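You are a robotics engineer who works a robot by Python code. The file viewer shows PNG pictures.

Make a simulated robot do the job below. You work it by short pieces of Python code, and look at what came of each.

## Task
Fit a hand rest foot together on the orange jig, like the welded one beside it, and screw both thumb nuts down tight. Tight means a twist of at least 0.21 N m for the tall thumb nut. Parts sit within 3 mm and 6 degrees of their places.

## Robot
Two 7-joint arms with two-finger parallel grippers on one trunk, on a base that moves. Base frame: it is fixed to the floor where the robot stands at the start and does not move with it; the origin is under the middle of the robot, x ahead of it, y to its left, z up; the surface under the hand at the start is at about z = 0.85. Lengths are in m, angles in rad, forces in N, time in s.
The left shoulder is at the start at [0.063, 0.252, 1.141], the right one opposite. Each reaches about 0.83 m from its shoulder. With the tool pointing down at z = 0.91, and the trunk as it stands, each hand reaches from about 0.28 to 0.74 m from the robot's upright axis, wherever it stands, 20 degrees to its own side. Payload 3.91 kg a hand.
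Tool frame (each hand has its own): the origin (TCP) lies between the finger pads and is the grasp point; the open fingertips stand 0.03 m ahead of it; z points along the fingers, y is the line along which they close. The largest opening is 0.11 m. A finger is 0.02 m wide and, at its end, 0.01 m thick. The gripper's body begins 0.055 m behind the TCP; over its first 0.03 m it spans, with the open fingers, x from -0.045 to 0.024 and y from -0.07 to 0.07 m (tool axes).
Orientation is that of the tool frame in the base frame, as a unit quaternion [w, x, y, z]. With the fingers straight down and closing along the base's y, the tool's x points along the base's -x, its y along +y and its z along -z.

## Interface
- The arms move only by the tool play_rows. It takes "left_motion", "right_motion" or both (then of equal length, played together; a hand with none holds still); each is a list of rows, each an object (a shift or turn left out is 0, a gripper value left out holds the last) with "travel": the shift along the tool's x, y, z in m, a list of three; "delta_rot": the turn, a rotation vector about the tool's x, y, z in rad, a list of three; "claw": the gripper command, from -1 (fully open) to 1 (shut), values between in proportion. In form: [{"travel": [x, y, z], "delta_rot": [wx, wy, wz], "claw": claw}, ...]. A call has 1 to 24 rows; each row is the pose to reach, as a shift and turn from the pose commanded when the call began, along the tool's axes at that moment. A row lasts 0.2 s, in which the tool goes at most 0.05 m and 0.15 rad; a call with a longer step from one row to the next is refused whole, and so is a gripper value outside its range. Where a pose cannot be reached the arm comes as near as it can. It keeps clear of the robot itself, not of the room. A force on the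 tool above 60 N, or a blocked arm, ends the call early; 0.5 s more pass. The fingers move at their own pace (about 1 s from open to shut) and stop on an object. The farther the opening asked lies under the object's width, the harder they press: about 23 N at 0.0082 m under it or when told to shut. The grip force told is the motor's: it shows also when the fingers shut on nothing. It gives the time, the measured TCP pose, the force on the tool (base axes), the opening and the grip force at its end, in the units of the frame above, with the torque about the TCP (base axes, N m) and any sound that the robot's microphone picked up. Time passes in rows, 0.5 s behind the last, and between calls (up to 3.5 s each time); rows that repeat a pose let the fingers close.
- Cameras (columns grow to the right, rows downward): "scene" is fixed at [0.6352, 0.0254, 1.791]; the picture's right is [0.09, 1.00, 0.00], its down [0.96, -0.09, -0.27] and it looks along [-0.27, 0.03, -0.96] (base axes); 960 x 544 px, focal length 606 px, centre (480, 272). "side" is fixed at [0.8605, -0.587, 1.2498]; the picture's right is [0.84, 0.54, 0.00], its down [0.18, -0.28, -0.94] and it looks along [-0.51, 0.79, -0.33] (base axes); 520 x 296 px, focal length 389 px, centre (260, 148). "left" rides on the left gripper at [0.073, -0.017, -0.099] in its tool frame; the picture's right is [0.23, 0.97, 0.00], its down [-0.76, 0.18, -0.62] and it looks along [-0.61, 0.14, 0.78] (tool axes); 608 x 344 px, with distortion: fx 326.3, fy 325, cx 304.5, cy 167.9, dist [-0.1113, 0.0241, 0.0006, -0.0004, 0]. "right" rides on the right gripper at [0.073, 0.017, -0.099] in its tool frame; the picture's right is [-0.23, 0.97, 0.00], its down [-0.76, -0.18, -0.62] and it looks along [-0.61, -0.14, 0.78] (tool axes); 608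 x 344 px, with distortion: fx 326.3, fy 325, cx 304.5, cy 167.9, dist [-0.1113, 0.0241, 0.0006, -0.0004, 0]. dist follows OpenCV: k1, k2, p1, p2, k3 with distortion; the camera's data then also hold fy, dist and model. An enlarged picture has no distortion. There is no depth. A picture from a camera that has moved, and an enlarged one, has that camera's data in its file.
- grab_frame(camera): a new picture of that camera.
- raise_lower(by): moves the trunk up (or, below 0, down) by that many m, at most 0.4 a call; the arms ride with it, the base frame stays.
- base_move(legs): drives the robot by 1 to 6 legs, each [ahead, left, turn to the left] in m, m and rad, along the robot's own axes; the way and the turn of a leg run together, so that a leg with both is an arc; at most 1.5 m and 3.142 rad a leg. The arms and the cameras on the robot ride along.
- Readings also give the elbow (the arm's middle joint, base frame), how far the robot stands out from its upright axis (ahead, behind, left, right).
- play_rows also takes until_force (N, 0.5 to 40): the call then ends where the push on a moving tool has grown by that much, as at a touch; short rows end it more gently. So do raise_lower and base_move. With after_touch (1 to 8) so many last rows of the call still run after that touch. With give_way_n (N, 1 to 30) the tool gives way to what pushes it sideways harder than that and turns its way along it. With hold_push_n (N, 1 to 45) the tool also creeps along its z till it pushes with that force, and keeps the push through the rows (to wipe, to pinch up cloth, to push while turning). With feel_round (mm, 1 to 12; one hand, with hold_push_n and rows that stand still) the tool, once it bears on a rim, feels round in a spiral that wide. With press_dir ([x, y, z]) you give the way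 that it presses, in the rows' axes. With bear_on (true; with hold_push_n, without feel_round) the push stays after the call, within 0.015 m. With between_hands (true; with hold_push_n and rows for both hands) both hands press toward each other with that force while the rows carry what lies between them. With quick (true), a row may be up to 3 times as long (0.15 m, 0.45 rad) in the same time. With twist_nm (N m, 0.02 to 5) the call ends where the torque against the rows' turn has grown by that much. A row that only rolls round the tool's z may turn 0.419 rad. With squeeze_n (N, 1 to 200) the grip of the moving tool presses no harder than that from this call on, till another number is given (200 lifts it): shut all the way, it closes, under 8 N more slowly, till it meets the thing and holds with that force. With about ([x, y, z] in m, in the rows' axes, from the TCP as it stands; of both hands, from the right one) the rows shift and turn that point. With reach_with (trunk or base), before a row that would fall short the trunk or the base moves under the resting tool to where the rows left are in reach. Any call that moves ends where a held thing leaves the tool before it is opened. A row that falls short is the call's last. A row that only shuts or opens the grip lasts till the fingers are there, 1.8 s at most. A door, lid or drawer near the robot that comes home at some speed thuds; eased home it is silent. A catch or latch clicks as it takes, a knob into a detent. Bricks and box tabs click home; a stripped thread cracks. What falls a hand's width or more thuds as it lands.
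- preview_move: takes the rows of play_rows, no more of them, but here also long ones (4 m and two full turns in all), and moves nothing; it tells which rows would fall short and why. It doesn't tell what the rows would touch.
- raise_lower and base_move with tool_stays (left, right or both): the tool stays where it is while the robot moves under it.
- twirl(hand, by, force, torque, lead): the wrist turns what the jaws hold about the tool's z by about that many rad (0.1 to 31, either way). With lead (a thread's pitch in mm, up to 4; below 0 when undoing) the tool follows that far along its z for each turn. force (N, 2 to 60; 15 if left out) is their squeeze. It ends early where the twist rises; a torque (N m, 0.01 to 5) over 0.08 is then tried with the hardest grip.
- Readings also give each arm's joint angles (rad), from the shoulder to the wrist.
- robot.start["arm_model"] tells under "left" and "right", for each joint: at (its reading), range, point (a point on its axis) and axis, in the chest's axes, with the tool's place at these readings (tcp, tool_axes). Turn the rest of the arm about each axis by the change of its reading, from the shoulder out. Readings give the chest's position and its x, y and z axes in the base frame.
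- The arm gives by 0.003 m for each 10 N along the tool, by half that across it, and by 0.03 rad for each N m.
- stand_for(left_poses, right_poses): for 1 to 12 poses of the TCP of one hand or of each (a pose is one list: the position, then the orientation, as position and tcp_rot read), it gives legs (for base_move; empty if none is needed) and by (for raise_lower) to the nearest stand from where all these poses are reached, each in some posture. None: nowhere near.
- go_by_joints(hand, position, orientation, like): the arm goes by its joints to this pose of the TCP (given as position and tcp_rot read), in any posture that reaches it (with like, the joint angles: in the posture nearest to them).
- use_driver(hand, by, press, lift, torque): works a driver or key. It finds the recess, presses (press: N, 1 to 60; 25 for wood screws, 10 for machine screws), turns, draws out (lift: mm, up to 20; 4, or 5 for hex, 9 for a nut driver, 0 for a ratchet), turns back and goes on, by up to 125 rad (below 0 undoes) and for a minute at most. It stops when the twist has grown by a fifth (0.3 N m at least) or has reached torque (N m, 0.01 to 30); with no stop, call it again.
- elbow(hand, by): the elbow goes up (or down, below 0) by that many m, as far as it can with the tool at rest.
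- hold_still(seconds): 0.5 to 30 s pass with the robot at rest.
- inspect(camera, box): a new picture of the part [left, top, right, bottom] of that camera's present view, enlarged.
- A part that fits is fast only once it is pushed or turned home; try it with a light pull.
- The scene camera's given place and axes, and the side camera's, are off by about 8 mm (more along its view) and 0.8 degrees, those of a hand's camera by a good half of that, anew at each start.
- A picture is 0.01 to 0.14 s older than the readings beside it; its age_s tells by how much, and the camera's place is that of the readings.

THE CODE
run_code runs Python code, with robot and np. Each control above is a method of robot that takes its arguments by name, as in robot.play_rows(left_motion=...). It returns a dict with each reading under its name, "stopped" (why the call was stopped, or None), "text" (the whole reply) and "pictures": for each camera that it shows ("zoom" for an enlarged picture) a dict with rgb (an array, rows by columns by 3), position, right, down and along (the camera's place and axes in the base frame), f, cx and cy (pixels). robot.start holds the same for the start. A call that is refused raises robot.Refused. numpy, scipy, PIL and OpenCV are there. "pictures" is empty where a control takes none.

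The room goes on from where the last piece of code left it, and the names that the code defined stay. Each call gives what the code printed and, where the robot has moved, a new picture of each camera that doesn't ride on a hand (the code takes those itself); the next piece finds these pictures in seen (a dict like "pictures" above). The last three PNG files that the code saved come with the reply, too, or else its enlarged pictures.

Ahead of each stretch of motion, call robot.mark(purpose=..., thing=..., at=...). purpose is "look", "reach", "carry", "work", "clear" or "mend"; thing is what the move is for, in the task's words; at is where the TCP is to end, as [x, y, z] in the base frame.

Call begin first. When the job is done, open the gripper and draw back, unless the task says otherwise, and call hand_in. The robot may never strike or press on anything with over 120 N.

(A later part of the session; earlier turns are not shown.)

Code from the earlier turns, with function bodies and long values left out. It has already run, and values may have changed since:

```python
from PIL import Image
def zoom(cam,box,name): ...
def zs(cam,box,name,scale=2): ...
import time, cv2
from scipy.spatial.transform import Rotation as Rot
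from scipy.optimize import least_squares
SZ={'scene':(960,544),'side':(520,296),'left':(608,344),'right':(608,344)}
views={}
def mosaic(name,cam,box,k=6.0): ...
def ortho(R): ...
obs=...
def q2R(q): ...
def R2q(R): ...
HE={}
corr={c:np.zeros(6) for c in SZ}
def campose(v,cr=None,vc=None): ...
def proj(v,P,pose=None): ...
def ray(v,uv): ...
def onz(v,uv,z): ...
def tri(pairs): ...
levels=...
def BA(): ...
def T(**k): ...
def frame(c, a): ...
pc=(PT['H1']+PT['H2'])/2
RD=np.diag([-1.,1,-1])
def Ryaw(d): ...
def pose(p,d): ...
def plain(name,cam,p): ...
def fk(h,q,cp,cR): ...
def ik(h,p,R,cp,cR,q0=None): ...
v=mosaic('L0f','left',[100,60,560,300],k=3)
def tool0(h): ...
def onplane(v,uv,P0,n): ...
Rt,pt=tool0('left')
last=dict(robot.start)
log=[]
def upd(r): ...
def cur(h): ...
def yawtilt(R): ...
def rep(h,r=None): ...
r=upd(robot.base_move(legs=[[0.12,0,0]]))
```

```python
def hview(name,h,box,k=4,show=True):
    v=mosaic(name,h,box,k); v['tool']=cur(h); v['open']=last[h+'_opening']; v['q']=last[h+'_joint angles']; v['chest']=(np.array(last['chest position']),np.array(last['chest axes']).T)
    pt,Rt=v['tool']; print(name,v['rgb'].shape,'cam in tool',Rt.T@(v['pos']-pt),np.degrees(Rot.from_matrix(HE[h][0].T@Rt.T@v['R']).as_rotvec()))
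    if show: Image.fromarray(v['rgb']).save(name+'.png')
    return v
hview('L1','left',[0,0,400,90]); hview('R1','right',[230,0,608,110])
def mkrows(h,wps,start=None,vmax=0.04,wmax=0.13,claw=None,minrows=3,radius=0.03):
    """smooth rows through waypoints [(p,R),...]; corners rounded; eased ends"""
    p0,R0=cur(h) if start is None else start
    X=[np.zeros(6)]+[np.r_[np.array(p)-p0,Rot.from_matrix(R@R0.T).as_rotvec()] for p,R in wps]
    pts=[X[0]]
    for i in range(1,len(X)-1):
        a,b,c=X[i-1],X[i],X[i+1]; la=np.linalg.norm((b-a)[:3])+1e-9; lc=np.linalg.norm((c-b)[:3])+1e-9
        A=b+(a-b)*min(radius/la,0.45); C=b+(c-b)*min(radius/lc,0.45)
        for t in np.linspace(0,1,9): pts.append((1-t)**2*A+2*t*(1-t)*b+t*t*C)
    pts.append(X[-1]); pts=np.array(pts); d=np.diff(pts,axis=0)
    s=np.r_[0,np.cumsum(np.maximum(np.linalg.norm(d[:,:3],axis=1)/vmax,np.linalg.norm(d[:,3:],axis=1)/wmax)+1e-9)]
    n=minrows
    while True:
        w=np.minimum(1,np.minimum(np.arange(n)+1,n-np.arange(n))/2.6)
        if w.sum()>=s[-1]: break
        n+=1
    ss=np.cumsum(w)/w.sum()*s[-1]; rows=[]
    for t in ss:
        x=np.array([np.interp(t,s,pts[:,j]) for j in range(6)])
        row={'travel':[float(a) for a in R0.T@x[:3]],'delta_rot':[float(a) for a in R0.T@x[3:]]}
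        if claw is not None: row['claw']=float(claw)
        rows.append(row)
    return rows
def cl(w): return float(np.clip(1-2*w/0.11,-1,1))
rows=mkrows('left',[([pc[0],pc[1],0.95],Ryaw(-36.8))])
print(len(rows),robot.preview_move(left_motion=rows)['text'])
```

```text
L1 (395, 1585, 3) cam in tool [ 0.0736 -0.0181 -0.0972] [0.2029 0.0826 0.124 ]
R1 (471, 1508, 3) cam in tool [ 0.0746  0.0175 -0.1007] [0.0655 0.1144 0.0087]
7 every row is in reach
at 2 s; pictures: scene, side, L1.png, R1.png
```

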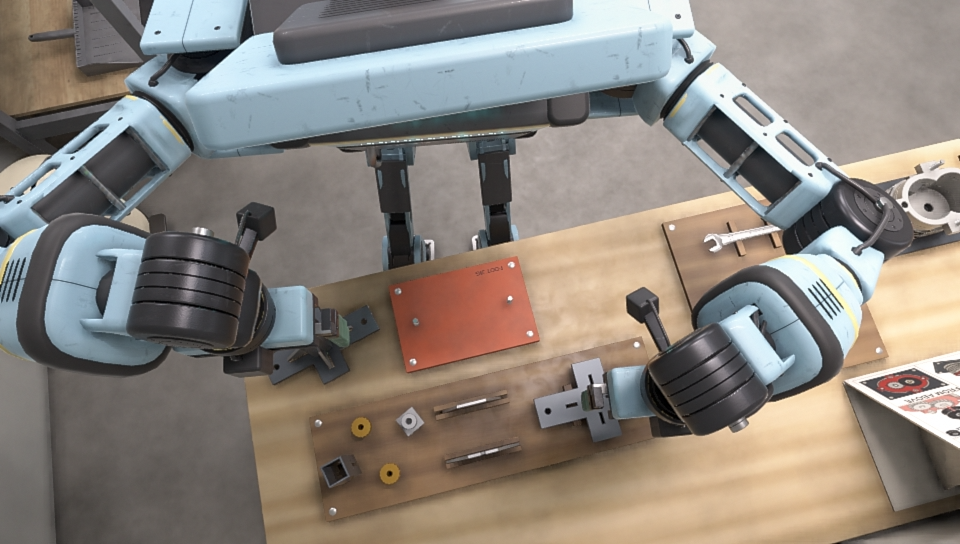

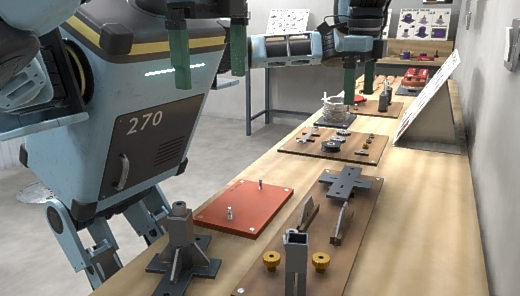

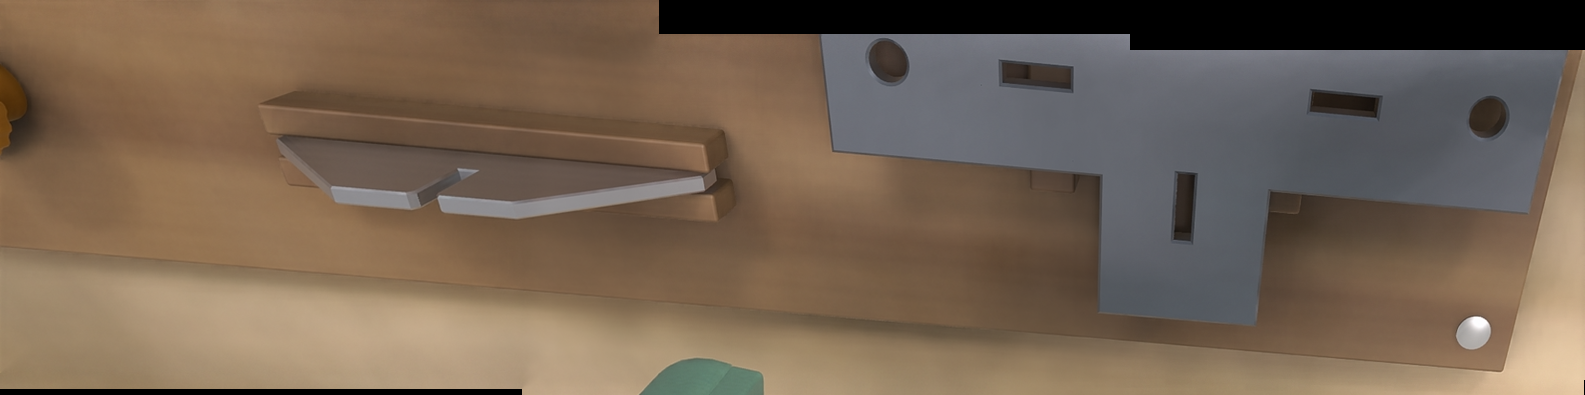

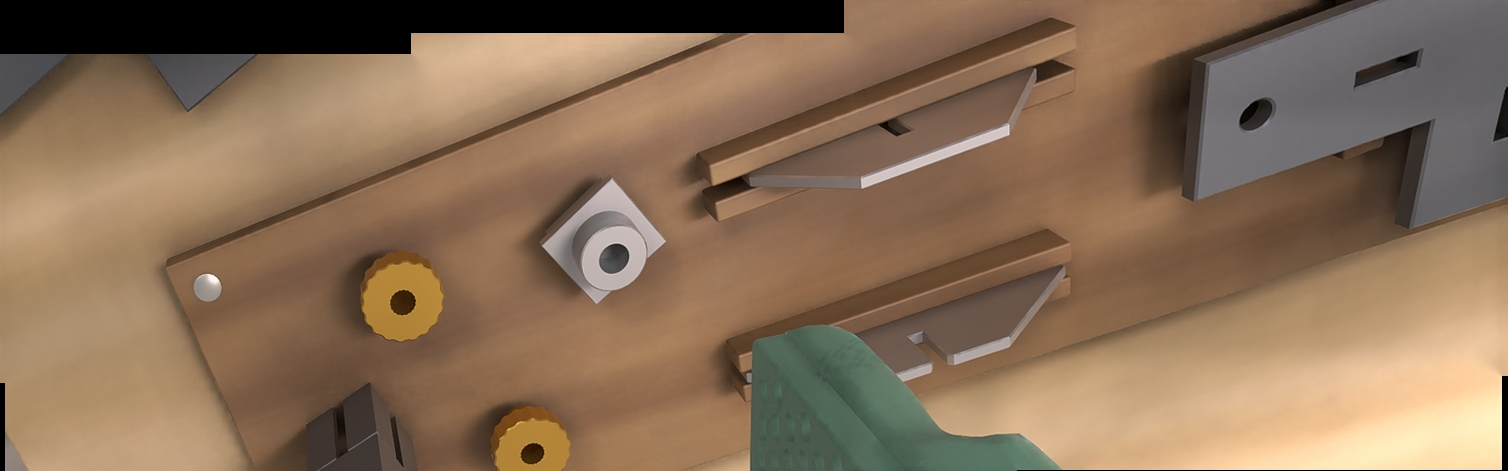

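```python
CMD={h:cur(h) for h in('left','right')}
CMD['left']=(np.array([0.6024,0.2117,1.0998]),q2R([0,0.0005,1,-0.0013])); CMD['right']=(np.array([0.5161,-0.1682,1.1857]),q2R([0.0007,0,1,0.0007]))
def endpose(start,row):
    p0,R0=start; return p0+R0@np.array(row.get('travel',[0,0,0])),R0@Rot.from_rotvec(row.get('delta_rot',[0,0,0])).as_matrix()
def play(h,rows,**kw):
    r=upd(robot.play_rows(**{h+'_motion':rows},**kw))
    CMD[h]=endpose(CMD[h],rows[-1]); rep(h,r)
    p,R=cur(h); pf,Rf,_=fk(h,r[h+'_joint angles'],np.array(r['chest position']),np.array(r['chest axes']).T)
    print('  read-cmd',np.round((p-CMD[h][0])*1000,1),np.round(np.degrees(Rot.from_matrix(R@CMD[h][1].T).as_rotvec()),2),'fk-cmd',np.round((pf-CMD[h][0])*1000,1),np.round(np.degrees(Rot.from_matrix(Rf@CMD[h][1].T).as_rotvec()),2),'chest',r['chest position'])
    return r
def go(h,wps,claw=None,vmax=0.04,wmax=0.13,minrows=3,radius=0.03,pre=[],post=[],**kw):
    rows=mkrows(h,wps,CMD[h],vmax,wmax,claw,minrows,radius)
    rows=list(pre)+rows+[dict(rows[-1],**x) for x in post]
    return play(h,rows,**kw)
def mark(purpose,thing,at): robot.mark(purpose=purpose,thing=thing,at=[round(float(a),4) for a in at])
mark('reach','base plate of the foot',[pc[0],pc[1],0.907])
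r=go('left',[([pc[0],pc[1],0.935],Ryaw(-36.8))])
hview('L2','left',[40,0,600,280],k=3)
v=mosaic('D2','side',[305,130,392,205],k=6); Image.fromarray(v['rgb']).resize((v['rgb'].shape[1]*2,v['rgb'].shape[0]*2),Image.LANCZOS).save('a.png')
```

```text
t 3.6 stop None left [0.5922, 0.2006, 0.934] (np.float64(-36.98), array([-0.22,  0.07])) F [0.8, 0.3, -0.1] T [-0.01, 0.06, 0.01] open 0.11 0.1 {"left joints allow a turn about the tool's z of": [3.491, -2.443]}
  read-cmd [ 0.8 -0.  -1. ] [ 0.07  0.22 -0.18] fk-cmd [ 0.2  0.3 -1.5] [ 0.31  0.16 -0.27] chest [0.1641, -0.0001, 1.1488]
L2 (861, 1705, 3) cam in tool [ 0.0739 -0.0185 -0.0981] [ 0.1085 -0.0173  0.2343]
at 4 s; pictures: scene, side, L2.png, a.png
```

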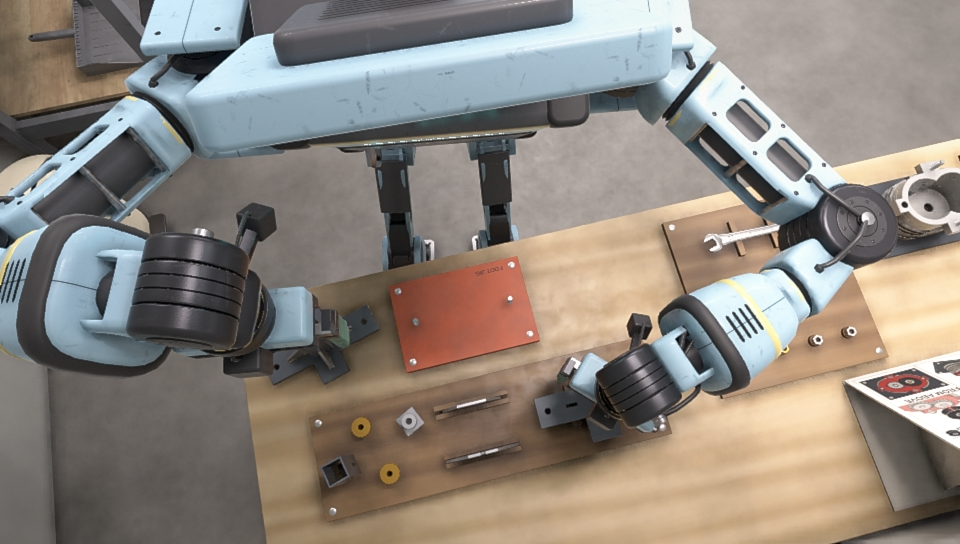

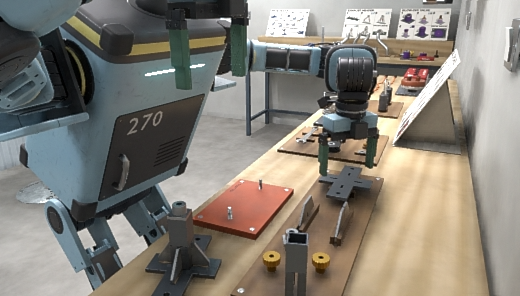

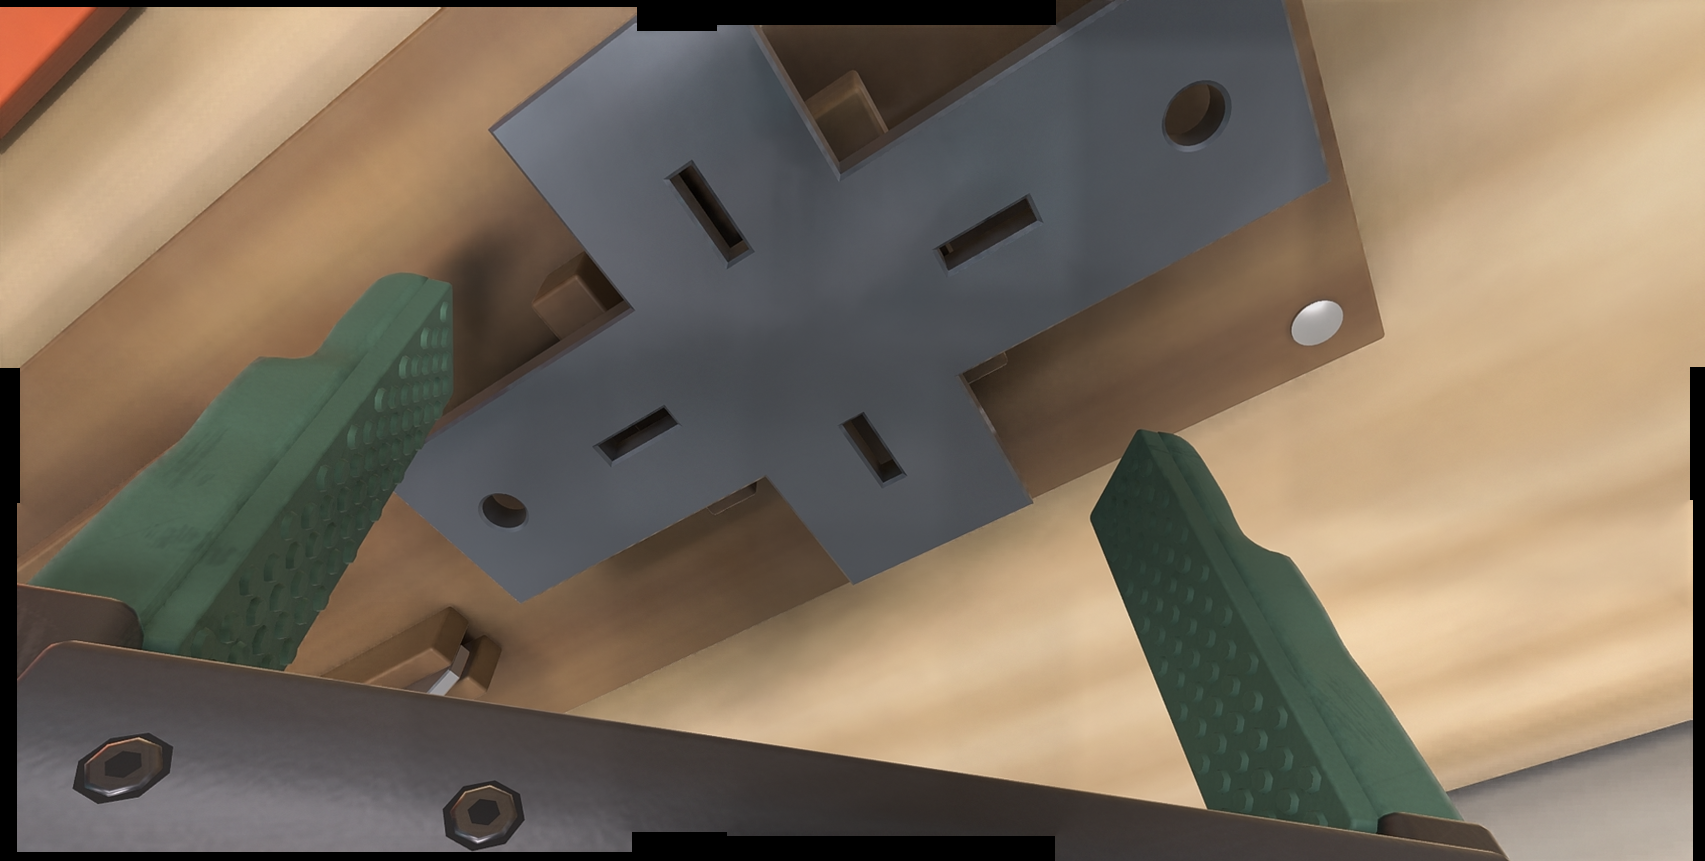

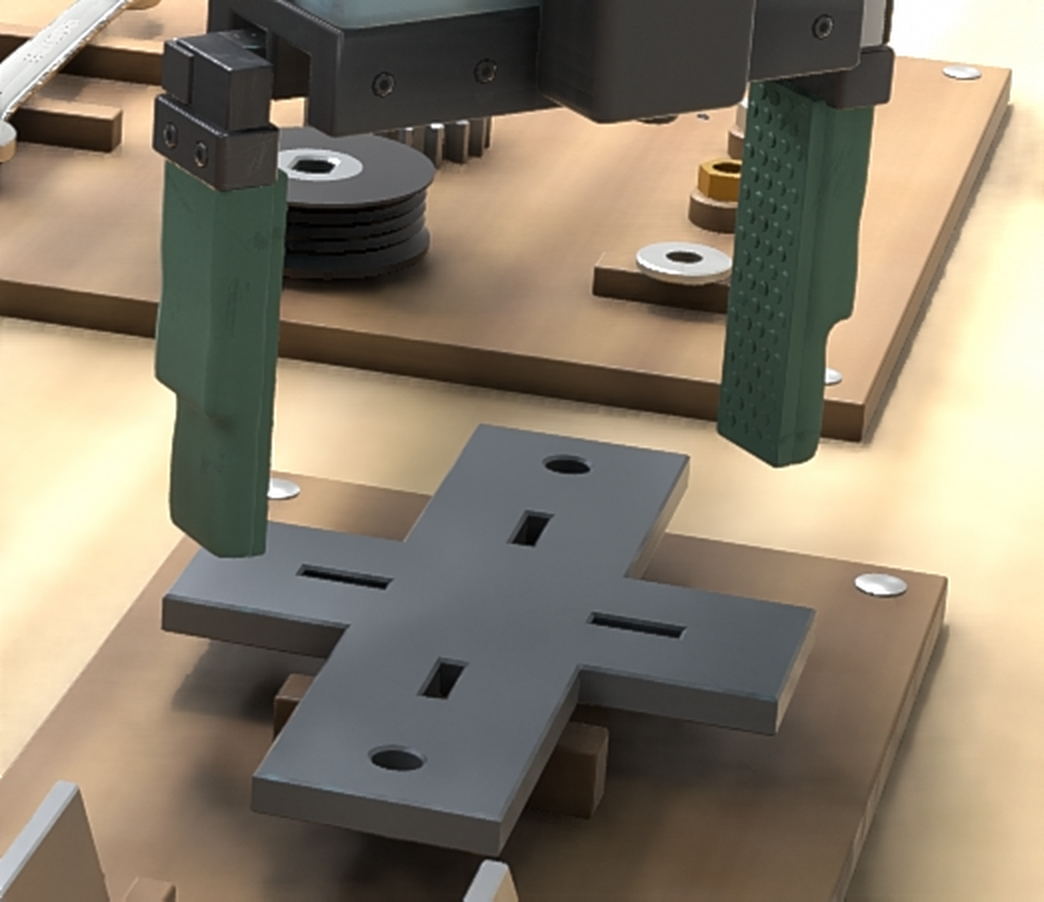

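```python
def xdiag(a,b,c,d):
    h=lambda p:np.array([p[0],p[1],1.]); x=np.cross(np.cross(h(a),h(c)),np.cross(h(b),h(d))); return tuple(x[:2]/x[2])
def un(uv,s=2,o=(0,0)): return ((uv[0]+.5)/s-.5+o[0],(uv[1]+.5)/s-.5+o[1])
obs['L1']=dict(H1=(887.5,61.5),H2=(1489,117.5),K1=(1036.5,76),K2=(1346,104.5),K4=(1184.5,207.5),B3=(1473.5,333))
obs['R1']=dict(B1=(207,287.5),N1=(403,302),N2=(532.5,453),C=(614.5,258.5),H1=(1257.5,114),K1=(1388.5,68))
SL2=dict(K3=[(664,179),(693,160),(754,251),(728,268)],K2=[(933,249),(1031,193),(1044,220),(946,274)],K1=[(592,446),(666,405),(680,424),(608,465)],K4=[(839,424),(865,411),(908,476),(882,488)])
obs['L2']=dict(H2=(1196.5,116.3),H1=(503.5,511.8),B3=(1317,322.5),**{k:xdiag(*c) for k,c in SL2.items()})
obs['L0'].pop('J3',None)
ST={}  # stations
def station(name,h,rd=None):
    rd=last if rd is None else rd
    ST[name]=dict(h=h,p=np.array(rd[h+'_position']),R=q2R(rd[h+'_tcp_rot']),open=rd[h+'_opening'],d=np.zeros(6),cmd=CMD[h])
station('l0','left',robot.start);station('r0','right',robot.start);station('l1','left',log[0]);station('r1','right',log[0]);station('l2','left')
for n,s in dict(L0='l0',L0f='l0',R0='r0',L1='l1',R1='r1',L2='l2').items(): views[n]['st']=s
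fobs=[('L0','l0',1,-1,(796,390)),('L0','l0',-1,-1,(797,540)),('L0f','l0',1,1,(972,247)),('L0f','l0',-1,1,(920,340)),
('R0','r0',1,-1,(178,561)),('R0','r0',-1,-1,(249,686)),('R0','r0',1,1,(1153,355)),('R0','r0',-1,1,(1150,510)),
('D0f','r0',1,1,(509,422)),('D0f','r0',-1,1,(560,425)),('D0f','r0',-1,-1,(236,487)),('D0f','l0',1,1,(1350,537)),('D0f','l0',-1,1,(1397,540)),('D0f','l0',-1,-1,(1269,591)),
('L2','l2',1,-1,(452,284)),('L2','l2',-1,-1,(453,392)),('L2','l2',1,1,(1140,428)),('L2','l2',-1,1,(1090,517)),
('D2','l2',1,1,un((717,432))),('D2','l2',-1,1,un((775,468))),('D2','l2',-1,-1,un((266,554)))]
HE0={'left':(ortho(np.array([[0.228,0.9737,0],[-0.761,0.178,-0.624],[-0.6075,0.1423,0.7814]]).T),np.array([0.073,-0.0171,-0.099])),
     'right':(ortho(np.array([[-0.228,0.9737,0],[-0.761,-0.178,-0.624],[-0.6075,-0.1423,0.7814]]).T),np.array([0.073,0.0171,-0.099]))}
FP=np.array([0.0098,0.0008,0.028])
rv=lambda a:cv2.Rodrigues(np.asarray(a,float))[0]
def stpose(n):
    s=ST[n]; return rv(s['d'][:3])@s['R'],s['p']+s['d'][3:]
def campose(v):
    c=corr[v['cam']]
    if 'st' in v:
        Rt,pt=stpose(v['st']); Rh,ph=HE0[v['cam']]; R0_,p0_=Rt@Rh,pt+Rt@ph
    else: R0_,p0_=v['R'],v['pos']
    return R0_@rv(c[:3]),p0_+R0_@c[3:]
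def fcorner(n,sx,sy):
    R,p=stpose(n); return p+R@np.array([sx*FP[0],sy*(ST[n]['open']/2+FP[1]),FP[2]])
dists=[('H1','H2',0.148,0.0003),('T1','T2',0.148,0.0003)]
def BA(verbose=True):
    names=sorted({k for o in obs.values() for k in o if sum(k in oo for oo in obs.values())>1})
    P0=np.array([tri([(n,o[k]) for n,o in obs.items() if k in o]) for k in names])
    cams=list(SZ); ix={k:i for i,k in enumerate(names)}
    sts=[s for s in ST if any(views[n].get('st')==s for n in obs) or any(f[1]==s for f in fobs)]; n0=27+6*len(sts)
    def res(x,det=False):
        for i,c in enumerate(cams): corr[c]=x[6*i:6*i+6].copy()
        FP[:]=x[24:27]
        for i,s in enumerate(sts): ST[s]['d']=x[27+6*i:33+6*i].copy()
        P=x[n0:].reshape(-1,3); out=[]
        for n,o in obs.items():
            ks=[k for k in o if k in ix]
            e=proj(views[n],P[[ix[k] for k in ks]])-np.array([o[k] for k in ks])
            if det: print(n,{k:np.round(ee,1).tolist() for k,ee in zip(ks,e) if np.abs(ee).max()>1},round(e.std(),2))
            out.append(e.ravel()/0.7)
        for n,s,sx,sy,uv in fobs:
            e=proj(views[n],fcorner(s,sx,sy))[0]-uv; out.append(e/1.5)
            if det and np.abs(e).max()>1.5: print('  f',n,s,sx,sy,np.round(e,1))
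        for c in cams: out.append(corr[c]/((1 if c in('scene','side') else 0.55)*np.array([.008,.008,.008,.005,.005,.008])))
        for s in sts: out.append(ST[s]['d']/np.array([.002]*3+[.0005]*3))
        out.append((FP-[0.01,0.0005,0.029])/[0.001,0.001,0.003])
        for g in levels:
            z=P[[ix[k] for k in g if k in ix],2]; out.append((z-z.mean())/0.0001)
        for a,b,d,s in dists: out.append([(np.linalg.norm(P[ix[a]]-P[ix[b]])-d)/s])
        return np.concatenate(out)
    s=least_squares(res,np.concatenate([corr[c] for c in cams]+[FP]+[ST[s]['d'] for s in sts]+[P0.ravel()]),x_scale=0.001,max_nfev=12)
    res(s.x,True); sd=np.sqrt(np.diag(np.linalg.inv(s.jac.T@s.jac)))
    for i,c in enumerate(cams): print(c,corr[c],sd[6*i:6*i+6])
    print('FP',FP,sd[24:27])
    for k in sts: print(k,ST[k]['d'],stpose(k)[1],yawtilt(stpose(k)[0]))
    P=s.x[n0:].reshape(-1,3)
    if verbose:
        for k in names: print(k,P[ix[k]],sd[n0+3*ix[k]:n0+3+3*ix[k]])
    return dict(zip(names,P))
PT=BA()
pc=(PT['H1']+PT['H2'])/2; F=frame(pc,PT['H2']-PT['H1'])
R,p=stpose('l2'); print('plate centre in tool',R.T@(pc-p),R.T@(PT['H2']-pc))
for k,c in SL2.items(): print(k,[F(onz(views['L2'],uv,pc[2]))[:2].tolist() for uv in c])
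```

```text
S0 {} 0.16
D0 {} 0.3
L0 {'K3': [0.0, 1.1]} 0.42
R0 {} 0.33
L1 {} 0.32
R1 {} 0.23
L2 {'K3': [-0.5, -1.2]} 0.54
  f L0f l0 -1 1 [ 0.1 -1.6]
  f D0f l0 1 1 [ 0.6 -2.2]
  f D0f l0 -1 1 [-2.3 -0.2]
  f D2 l2 -1 1 [2.  0.7]
scene [-0.0054  0.0026 -0.0004 -0.0031 -0.0012 -0.    ] [0.0019 0.0015 0.0011 0.0014 0.0017 0.0018]
side [-0.0001  0.0042  0.0065 -0.0002 -0.0013 -0.0098] [0.0008 0.0012 0.0011 0.001  0.0018 0.0011]
left [ 0.0056 -0.0003 -0.0006 -0.     -0.0023 -0.0008] [0.0019 0.0017 0.0011 0.0003 0.0011 0.0014]
right [ 0.003   0.0009 -0.0015  0.0007  0.0003  0.0036] [0.0019 0.0016 0.0011 0.0003 0.0011 0.0014]
FP [0.0096 0.0009 0.0275] [0.0001 0.0001 0.0017]
l0 [-0.0009  0.0006  0.0009  0.0004  0.0003 -0.0006] [0.4845 0.2117 1.0999] (np.float64(-0.06), array([-0.15, -0.28]))
r0 [-0.0009  0.0008  0.0006  0.0001 -0.0001 -0.0003] [ 0.3976 -0.1683  1.1862] (np.float64(0.03), array([0.07, 0.07]))
l1 [ 0.0002  0.0006  0.0007 -0.      0.     -0.0003] [0.6026 0.2113 1.0998] (np.float64(-0.08), array([-0.04, -0.22]))
r1 [ 0.0006  0.0001  0.0004 -0.0002 -0.0003  0.0005] [ 0.5159 -0.1688  1.1859] (np.float64(0.02), array([0.11, 0.15]))
l2 [ 0.0008 -0.0012 -0.0018 -0.0003  0.0001  0.0008] [0.5919 0.2007 0.9348] (np.float64(-37.08), array([-0.15,  0.12]))
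B1 [ 0.5869 -0.2123  0.8631] [0.0006 0.0004 0.0018]
B2 [0.5157 0.2783 0.8631] [0.0004 0.0004 0.0018]
B3 [0.6403 0.2965 0.8631] [0.0004 0.0004 0.0018]
C [ 0.5973 -0.0745  0.8947] [0.0004 0.0003 0.0018]
H1 [0.6017 0.1275 0.8843] [0.0004 0.0003 0.0018]
H2 [0.5804 0.2739 0.8843] [0.0004 0.0004 0.0018]
J1 [ 0.3972 -0.0823  0.8671] [0.0005 0.0004 0.0018]
J2 [0.3709 0.0996 0.8671] [0.0005 0.0004 0.0018]
J3 [0.4837 0.116  0.8671] [0.0004 0.0003 0.0018]
J4 [ 0.51   -0.0659  0.8671] [0.0004 0.0003 0.0018]
K1 [0.5966 0.1632 0.8843] [0.0004 0.0003 0.0018]
K2 [0.5856 0.2384 0.8843] [0.0004 0.0003 0.0018]
K3 [0.5635 0.1968 0.8843] [0.0004 0.0003 0.0018]
K4 [0.6188 0.2048 0.8843] [0.0004 0.0003 0.0018]
N1 [ 0.5989 -0.1446  0.8876] [0.0005 0.0004 0.0018]
N2 [ 0.6666 -0.1068  0.8876] [0.0005 0.0004 0.0018]
SC [ 0.4677 -0.2061  0.9705] [0.0005 0.0004 0.0018]
SH1 [ 0.4969 -0.2743  0.8602] [0.0006 0.0005 0.0018]
SH2 [ 0.4386 -0.1383  0.8602] [0.0005 0.0004 0.0018]
T1 [ 0.4509 -0.0562  0.8904] [0.0004 0.0003 0.0018]
T2 [0.4298 0.0903 0.8904] [0.0004 0.0004 0.0018]
U1 [ 0.6476 -0.1888  0.9521] [0.0005 0.0004 0.0018]
U2 [ 0.6357 -0.1618  0.9521] [0.0005 0.0004 0.0018]
U3 [ 0.6629 -0.1498  0.9522] [0.0005 0.0004 0.0018]
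U4 [ 0.6749 -0.1768  0.9522] [0.0005 0.0004 0.0018]
plate centre in tool [ 0.0005 -0.0005  0.0505] [0.0526 0.052  0.0002]
K3 [[-2.9, -36.9], [2.9, -36.8], [2.8, -19.0], [-2.8, -18.8]]
K2 [[29.1, -2.8], [47.2, -2.7], [47.2, 2.6], [29.0, 2.4]]
K1 [[-47.3, -2.9], [-28.9, -2.5], [-29.2, 2.4], [-47.5, 2.5]]
K4 [[-2.7, 19.1], [3.1, 19.2], [2.9, 37.4], [-3.1, 37.3]]
at 4 s; pictures: none, as the robot has not moved
```

```python
r=go('left',[([0.5907,0.2006,0.9053],Ryaw(-36.55))],claw=cl(0.098),until_force=5)
r=play('left',[{'claw':1.0}])
hview('L3','left',[100,0,520,240],k=3)
def dview(name,box,s=2,k=6):
    v=mosaic(name,'side',box,k=k); Image.fromarray(v['rgb']).resize((v['rgb'].shape[1]*s,v['rgb'].shape[0]*s),Image.LANCZOS).save(name+'.png'); return v
dview('D3',[305,140,392,205]);
```

```text
t 5.2 stop None left [0.5908, 0.2007, 0.9042] (np.float64(-36.58), array([-0.15,  0.29])) F [-0.2, -0.1, 0.7] T [0.0, 0.02, 0.02] open 0.098 0.1 {"left joints allow a turn about the tool's z of": [3.491, -2.443]}
  read-cmd [ 0.1  0.1 -1.1] [ 0.29  0.15 -0.03] fk-cmd [-0.7  0.3 -1.3] [0.23 0.3  0.02] chest [0.164, -0.0001, 1.1488]
t 6.3 stop None left [0.5908, 0.2006, 0.904] (np.float64(-36.58), array([-0.15,  0.29])) F [0.5, 0.0, 0.9] T [0.0, 0.02, -0.02] open 0.0822 22.7 {'left_mean force': [0.13, 0.05, -0.03], 'right_mean force': [-0.02, 0.08, 0.13], "left joints allow a turn about the tool's z of": [3.491, -2.443]}
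  read-cmd [ 0.1  0.  -1.3] [ 0.29  0.15 -0.03] fk-cmd [-0.3  0.4 -1.3] [0.28 0.2  0.02] chest [0.164, -0.0001, 1.1488]
L3 (733, 1303, 3) cam in tool [ 0.0726 -0.0179 -0.0985] [ 0.0535 -0.069   0.02  ]
at 6 s; pictures: scene, side, L3.png, D3.png
```

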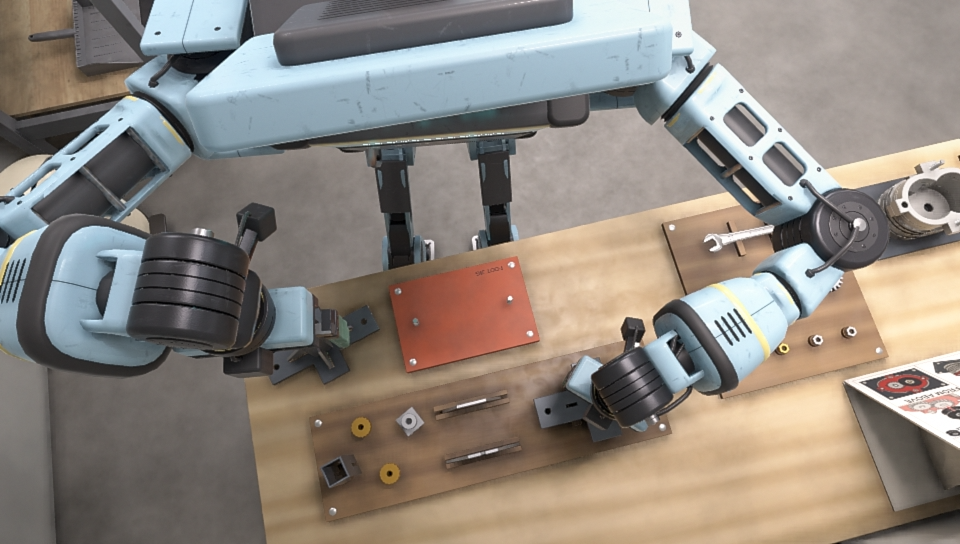

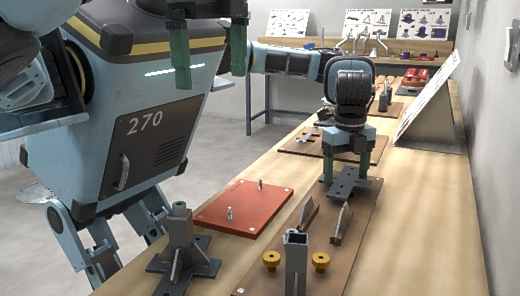

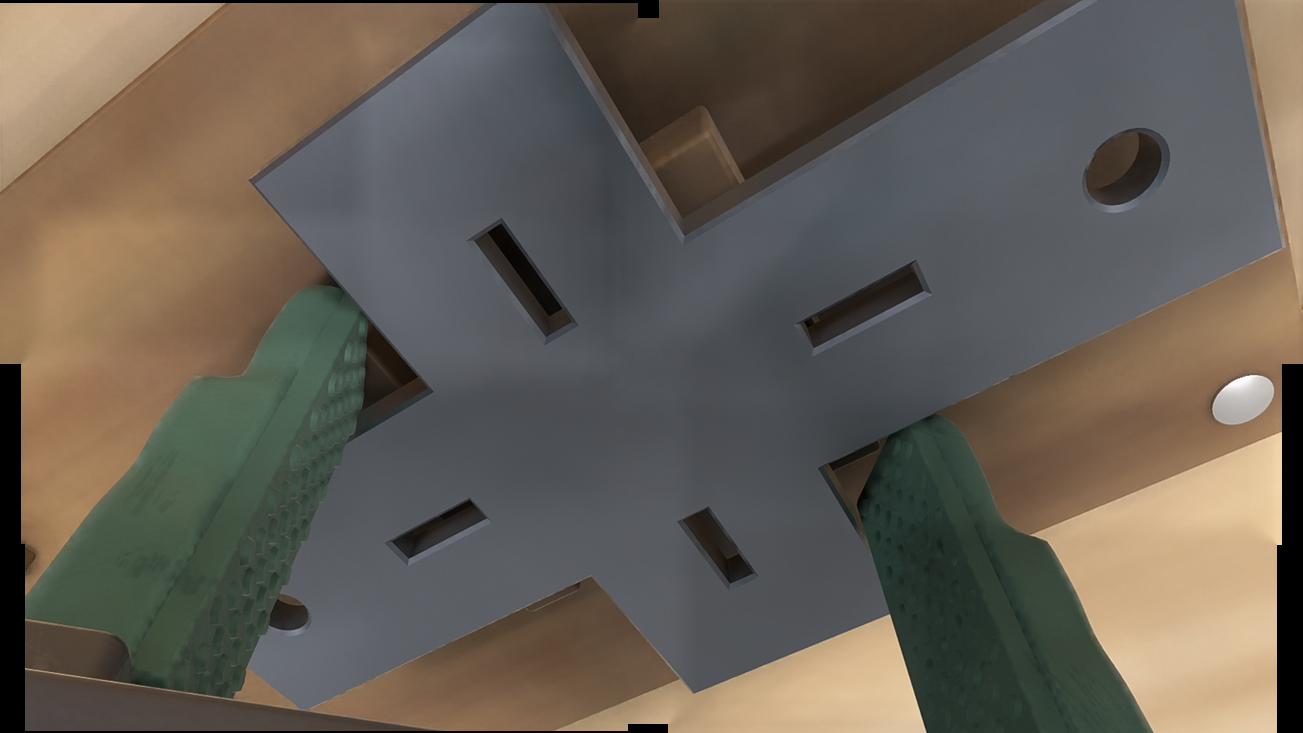

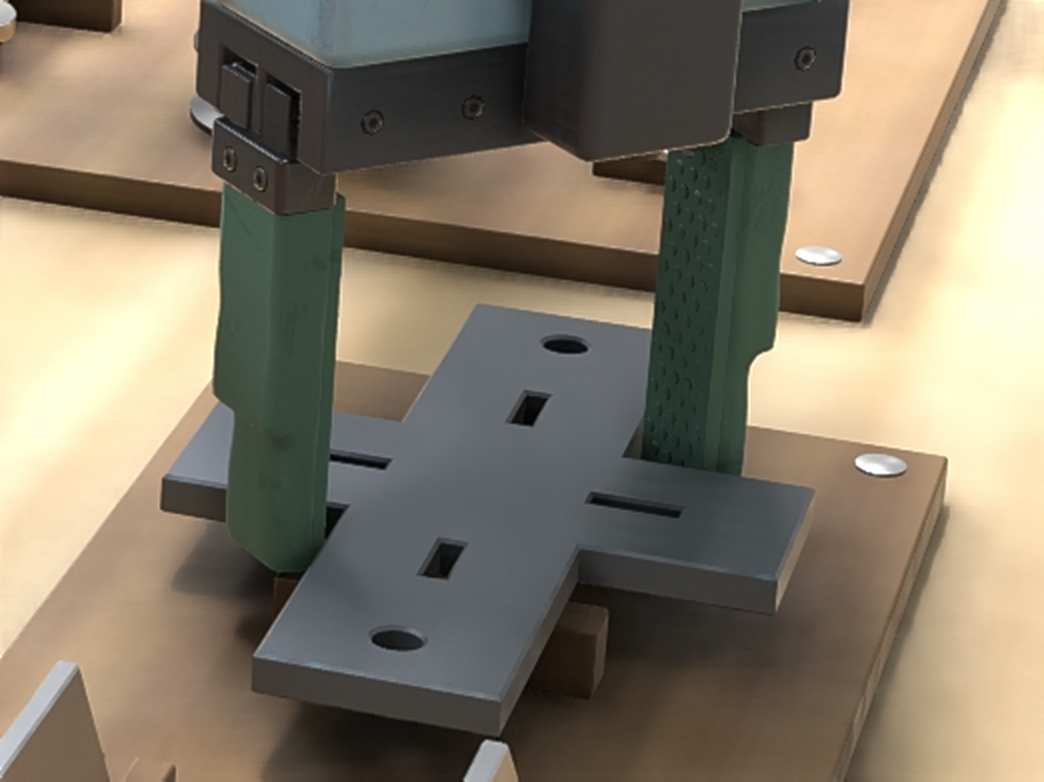

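```python
station('l3','left'); views['L3']['st']='l3'
jc=(PT['T1']+PT['T2'])/2; d=PT['T2']-PT['T1']; jyaw=np.degrees(np.arctan2(-d[0],d[1])); print(jc,jyaw)
mark('carry','base plate of the foot',[jc[0],jc[1],0.895])
r=go('left',[([0.5907,0.2006,0.917],Ryaw(-36.55))],minrows=2)
hview('L4','left',[100,0,520,240],k=3);
```

```text
[0.4404 0.017  0.8904] 8.216983341637013
t 7.2 stop None left [0.5921, 0.2007, 0.9166] (np.float64(-36.58), array([-0.15,  0.29])) F [-0.2, 0.1, -6.1] T [-0.02, 0.01, 0.03] open 0.0822 22.7 {"left joints allow a turn about the tool's z of": [3.491, -2.443]}
  read-cmd [ 1.4  0.1 -0.4] [ 0.29  0.15 -0.03] fk-cmd [ 0.4  0.2 -1.9] [ 0.34  0.26 -0.05] chest [0.1644, -0.0, 1.1493]
L4 (733, 1303, 3) cam in tool [ 0.0749 -0.017  -0.0976] [ 0.0762  0.0443 -0.0624]
at 7 s; pictures: scene, side, L4.png
```

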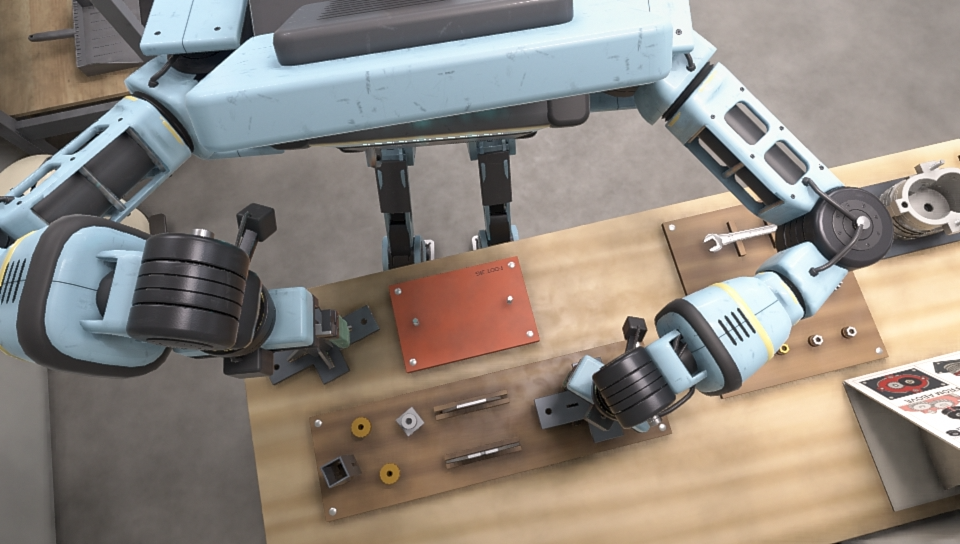

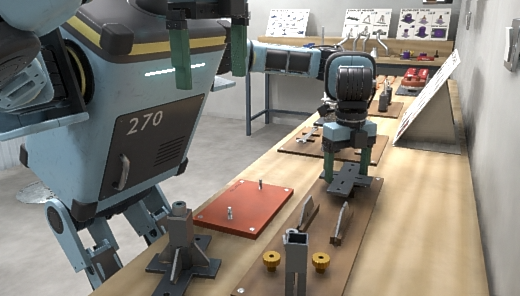

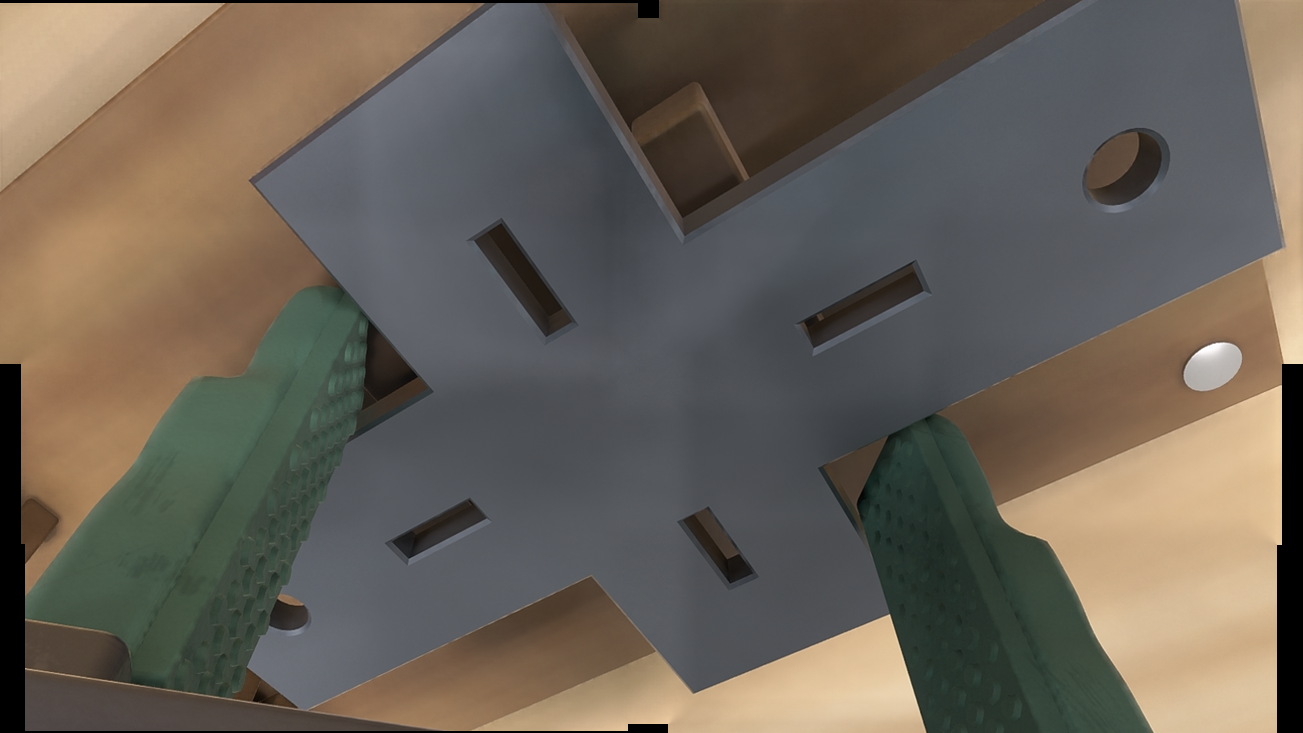

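```python
Rg=Ryaw(-36.6)
wps=[([0.575,0.195,0.955],Rg),([jc[0]+0.005,jc[1]+0.005,0.955],Rg),([jc[0]-0.0003,jc[1],0.9255],Rg)]
print(robot.preview_move(left_motion=mkrows('left',wps,CMD['left']))['text'])
r=go('left',wps,vmax=0.035)
hview('L5','left',[0,0,608,260],k=3); station('l5','left'); views['L5']['st']='l5'
dview('D5',[192,150,300,240]);
```

```text
every row is in reach
t 9.6 stop None left [0.4404, 0.0166, 0.9247] (np.float64(-36.58), array([-0.15,  0.29])) F [-0.5, -0.5, -8.0] T [0.01, -0.04, 0.01] open 0.0821 22.4 {"left joints allow a turn about the tool's z of": [4.189, -1.745]}
  read-cmd [ 0.3 -0.4 -0.8] [0.29 0.15 0.02] fk-cmd [ 0.7 -0.2 -1.6] [0.23 0.14 0.  ] chest [0.1644, -0.0001, 1.1484]
L5 (789, 1831, 3) cam in tool [ 0.0723 -0.0186 -0.0975] [ 0.2334 -0.1226 -0.0944]
at 10 s; pictures: scene, side, L5.png, D5.png
```

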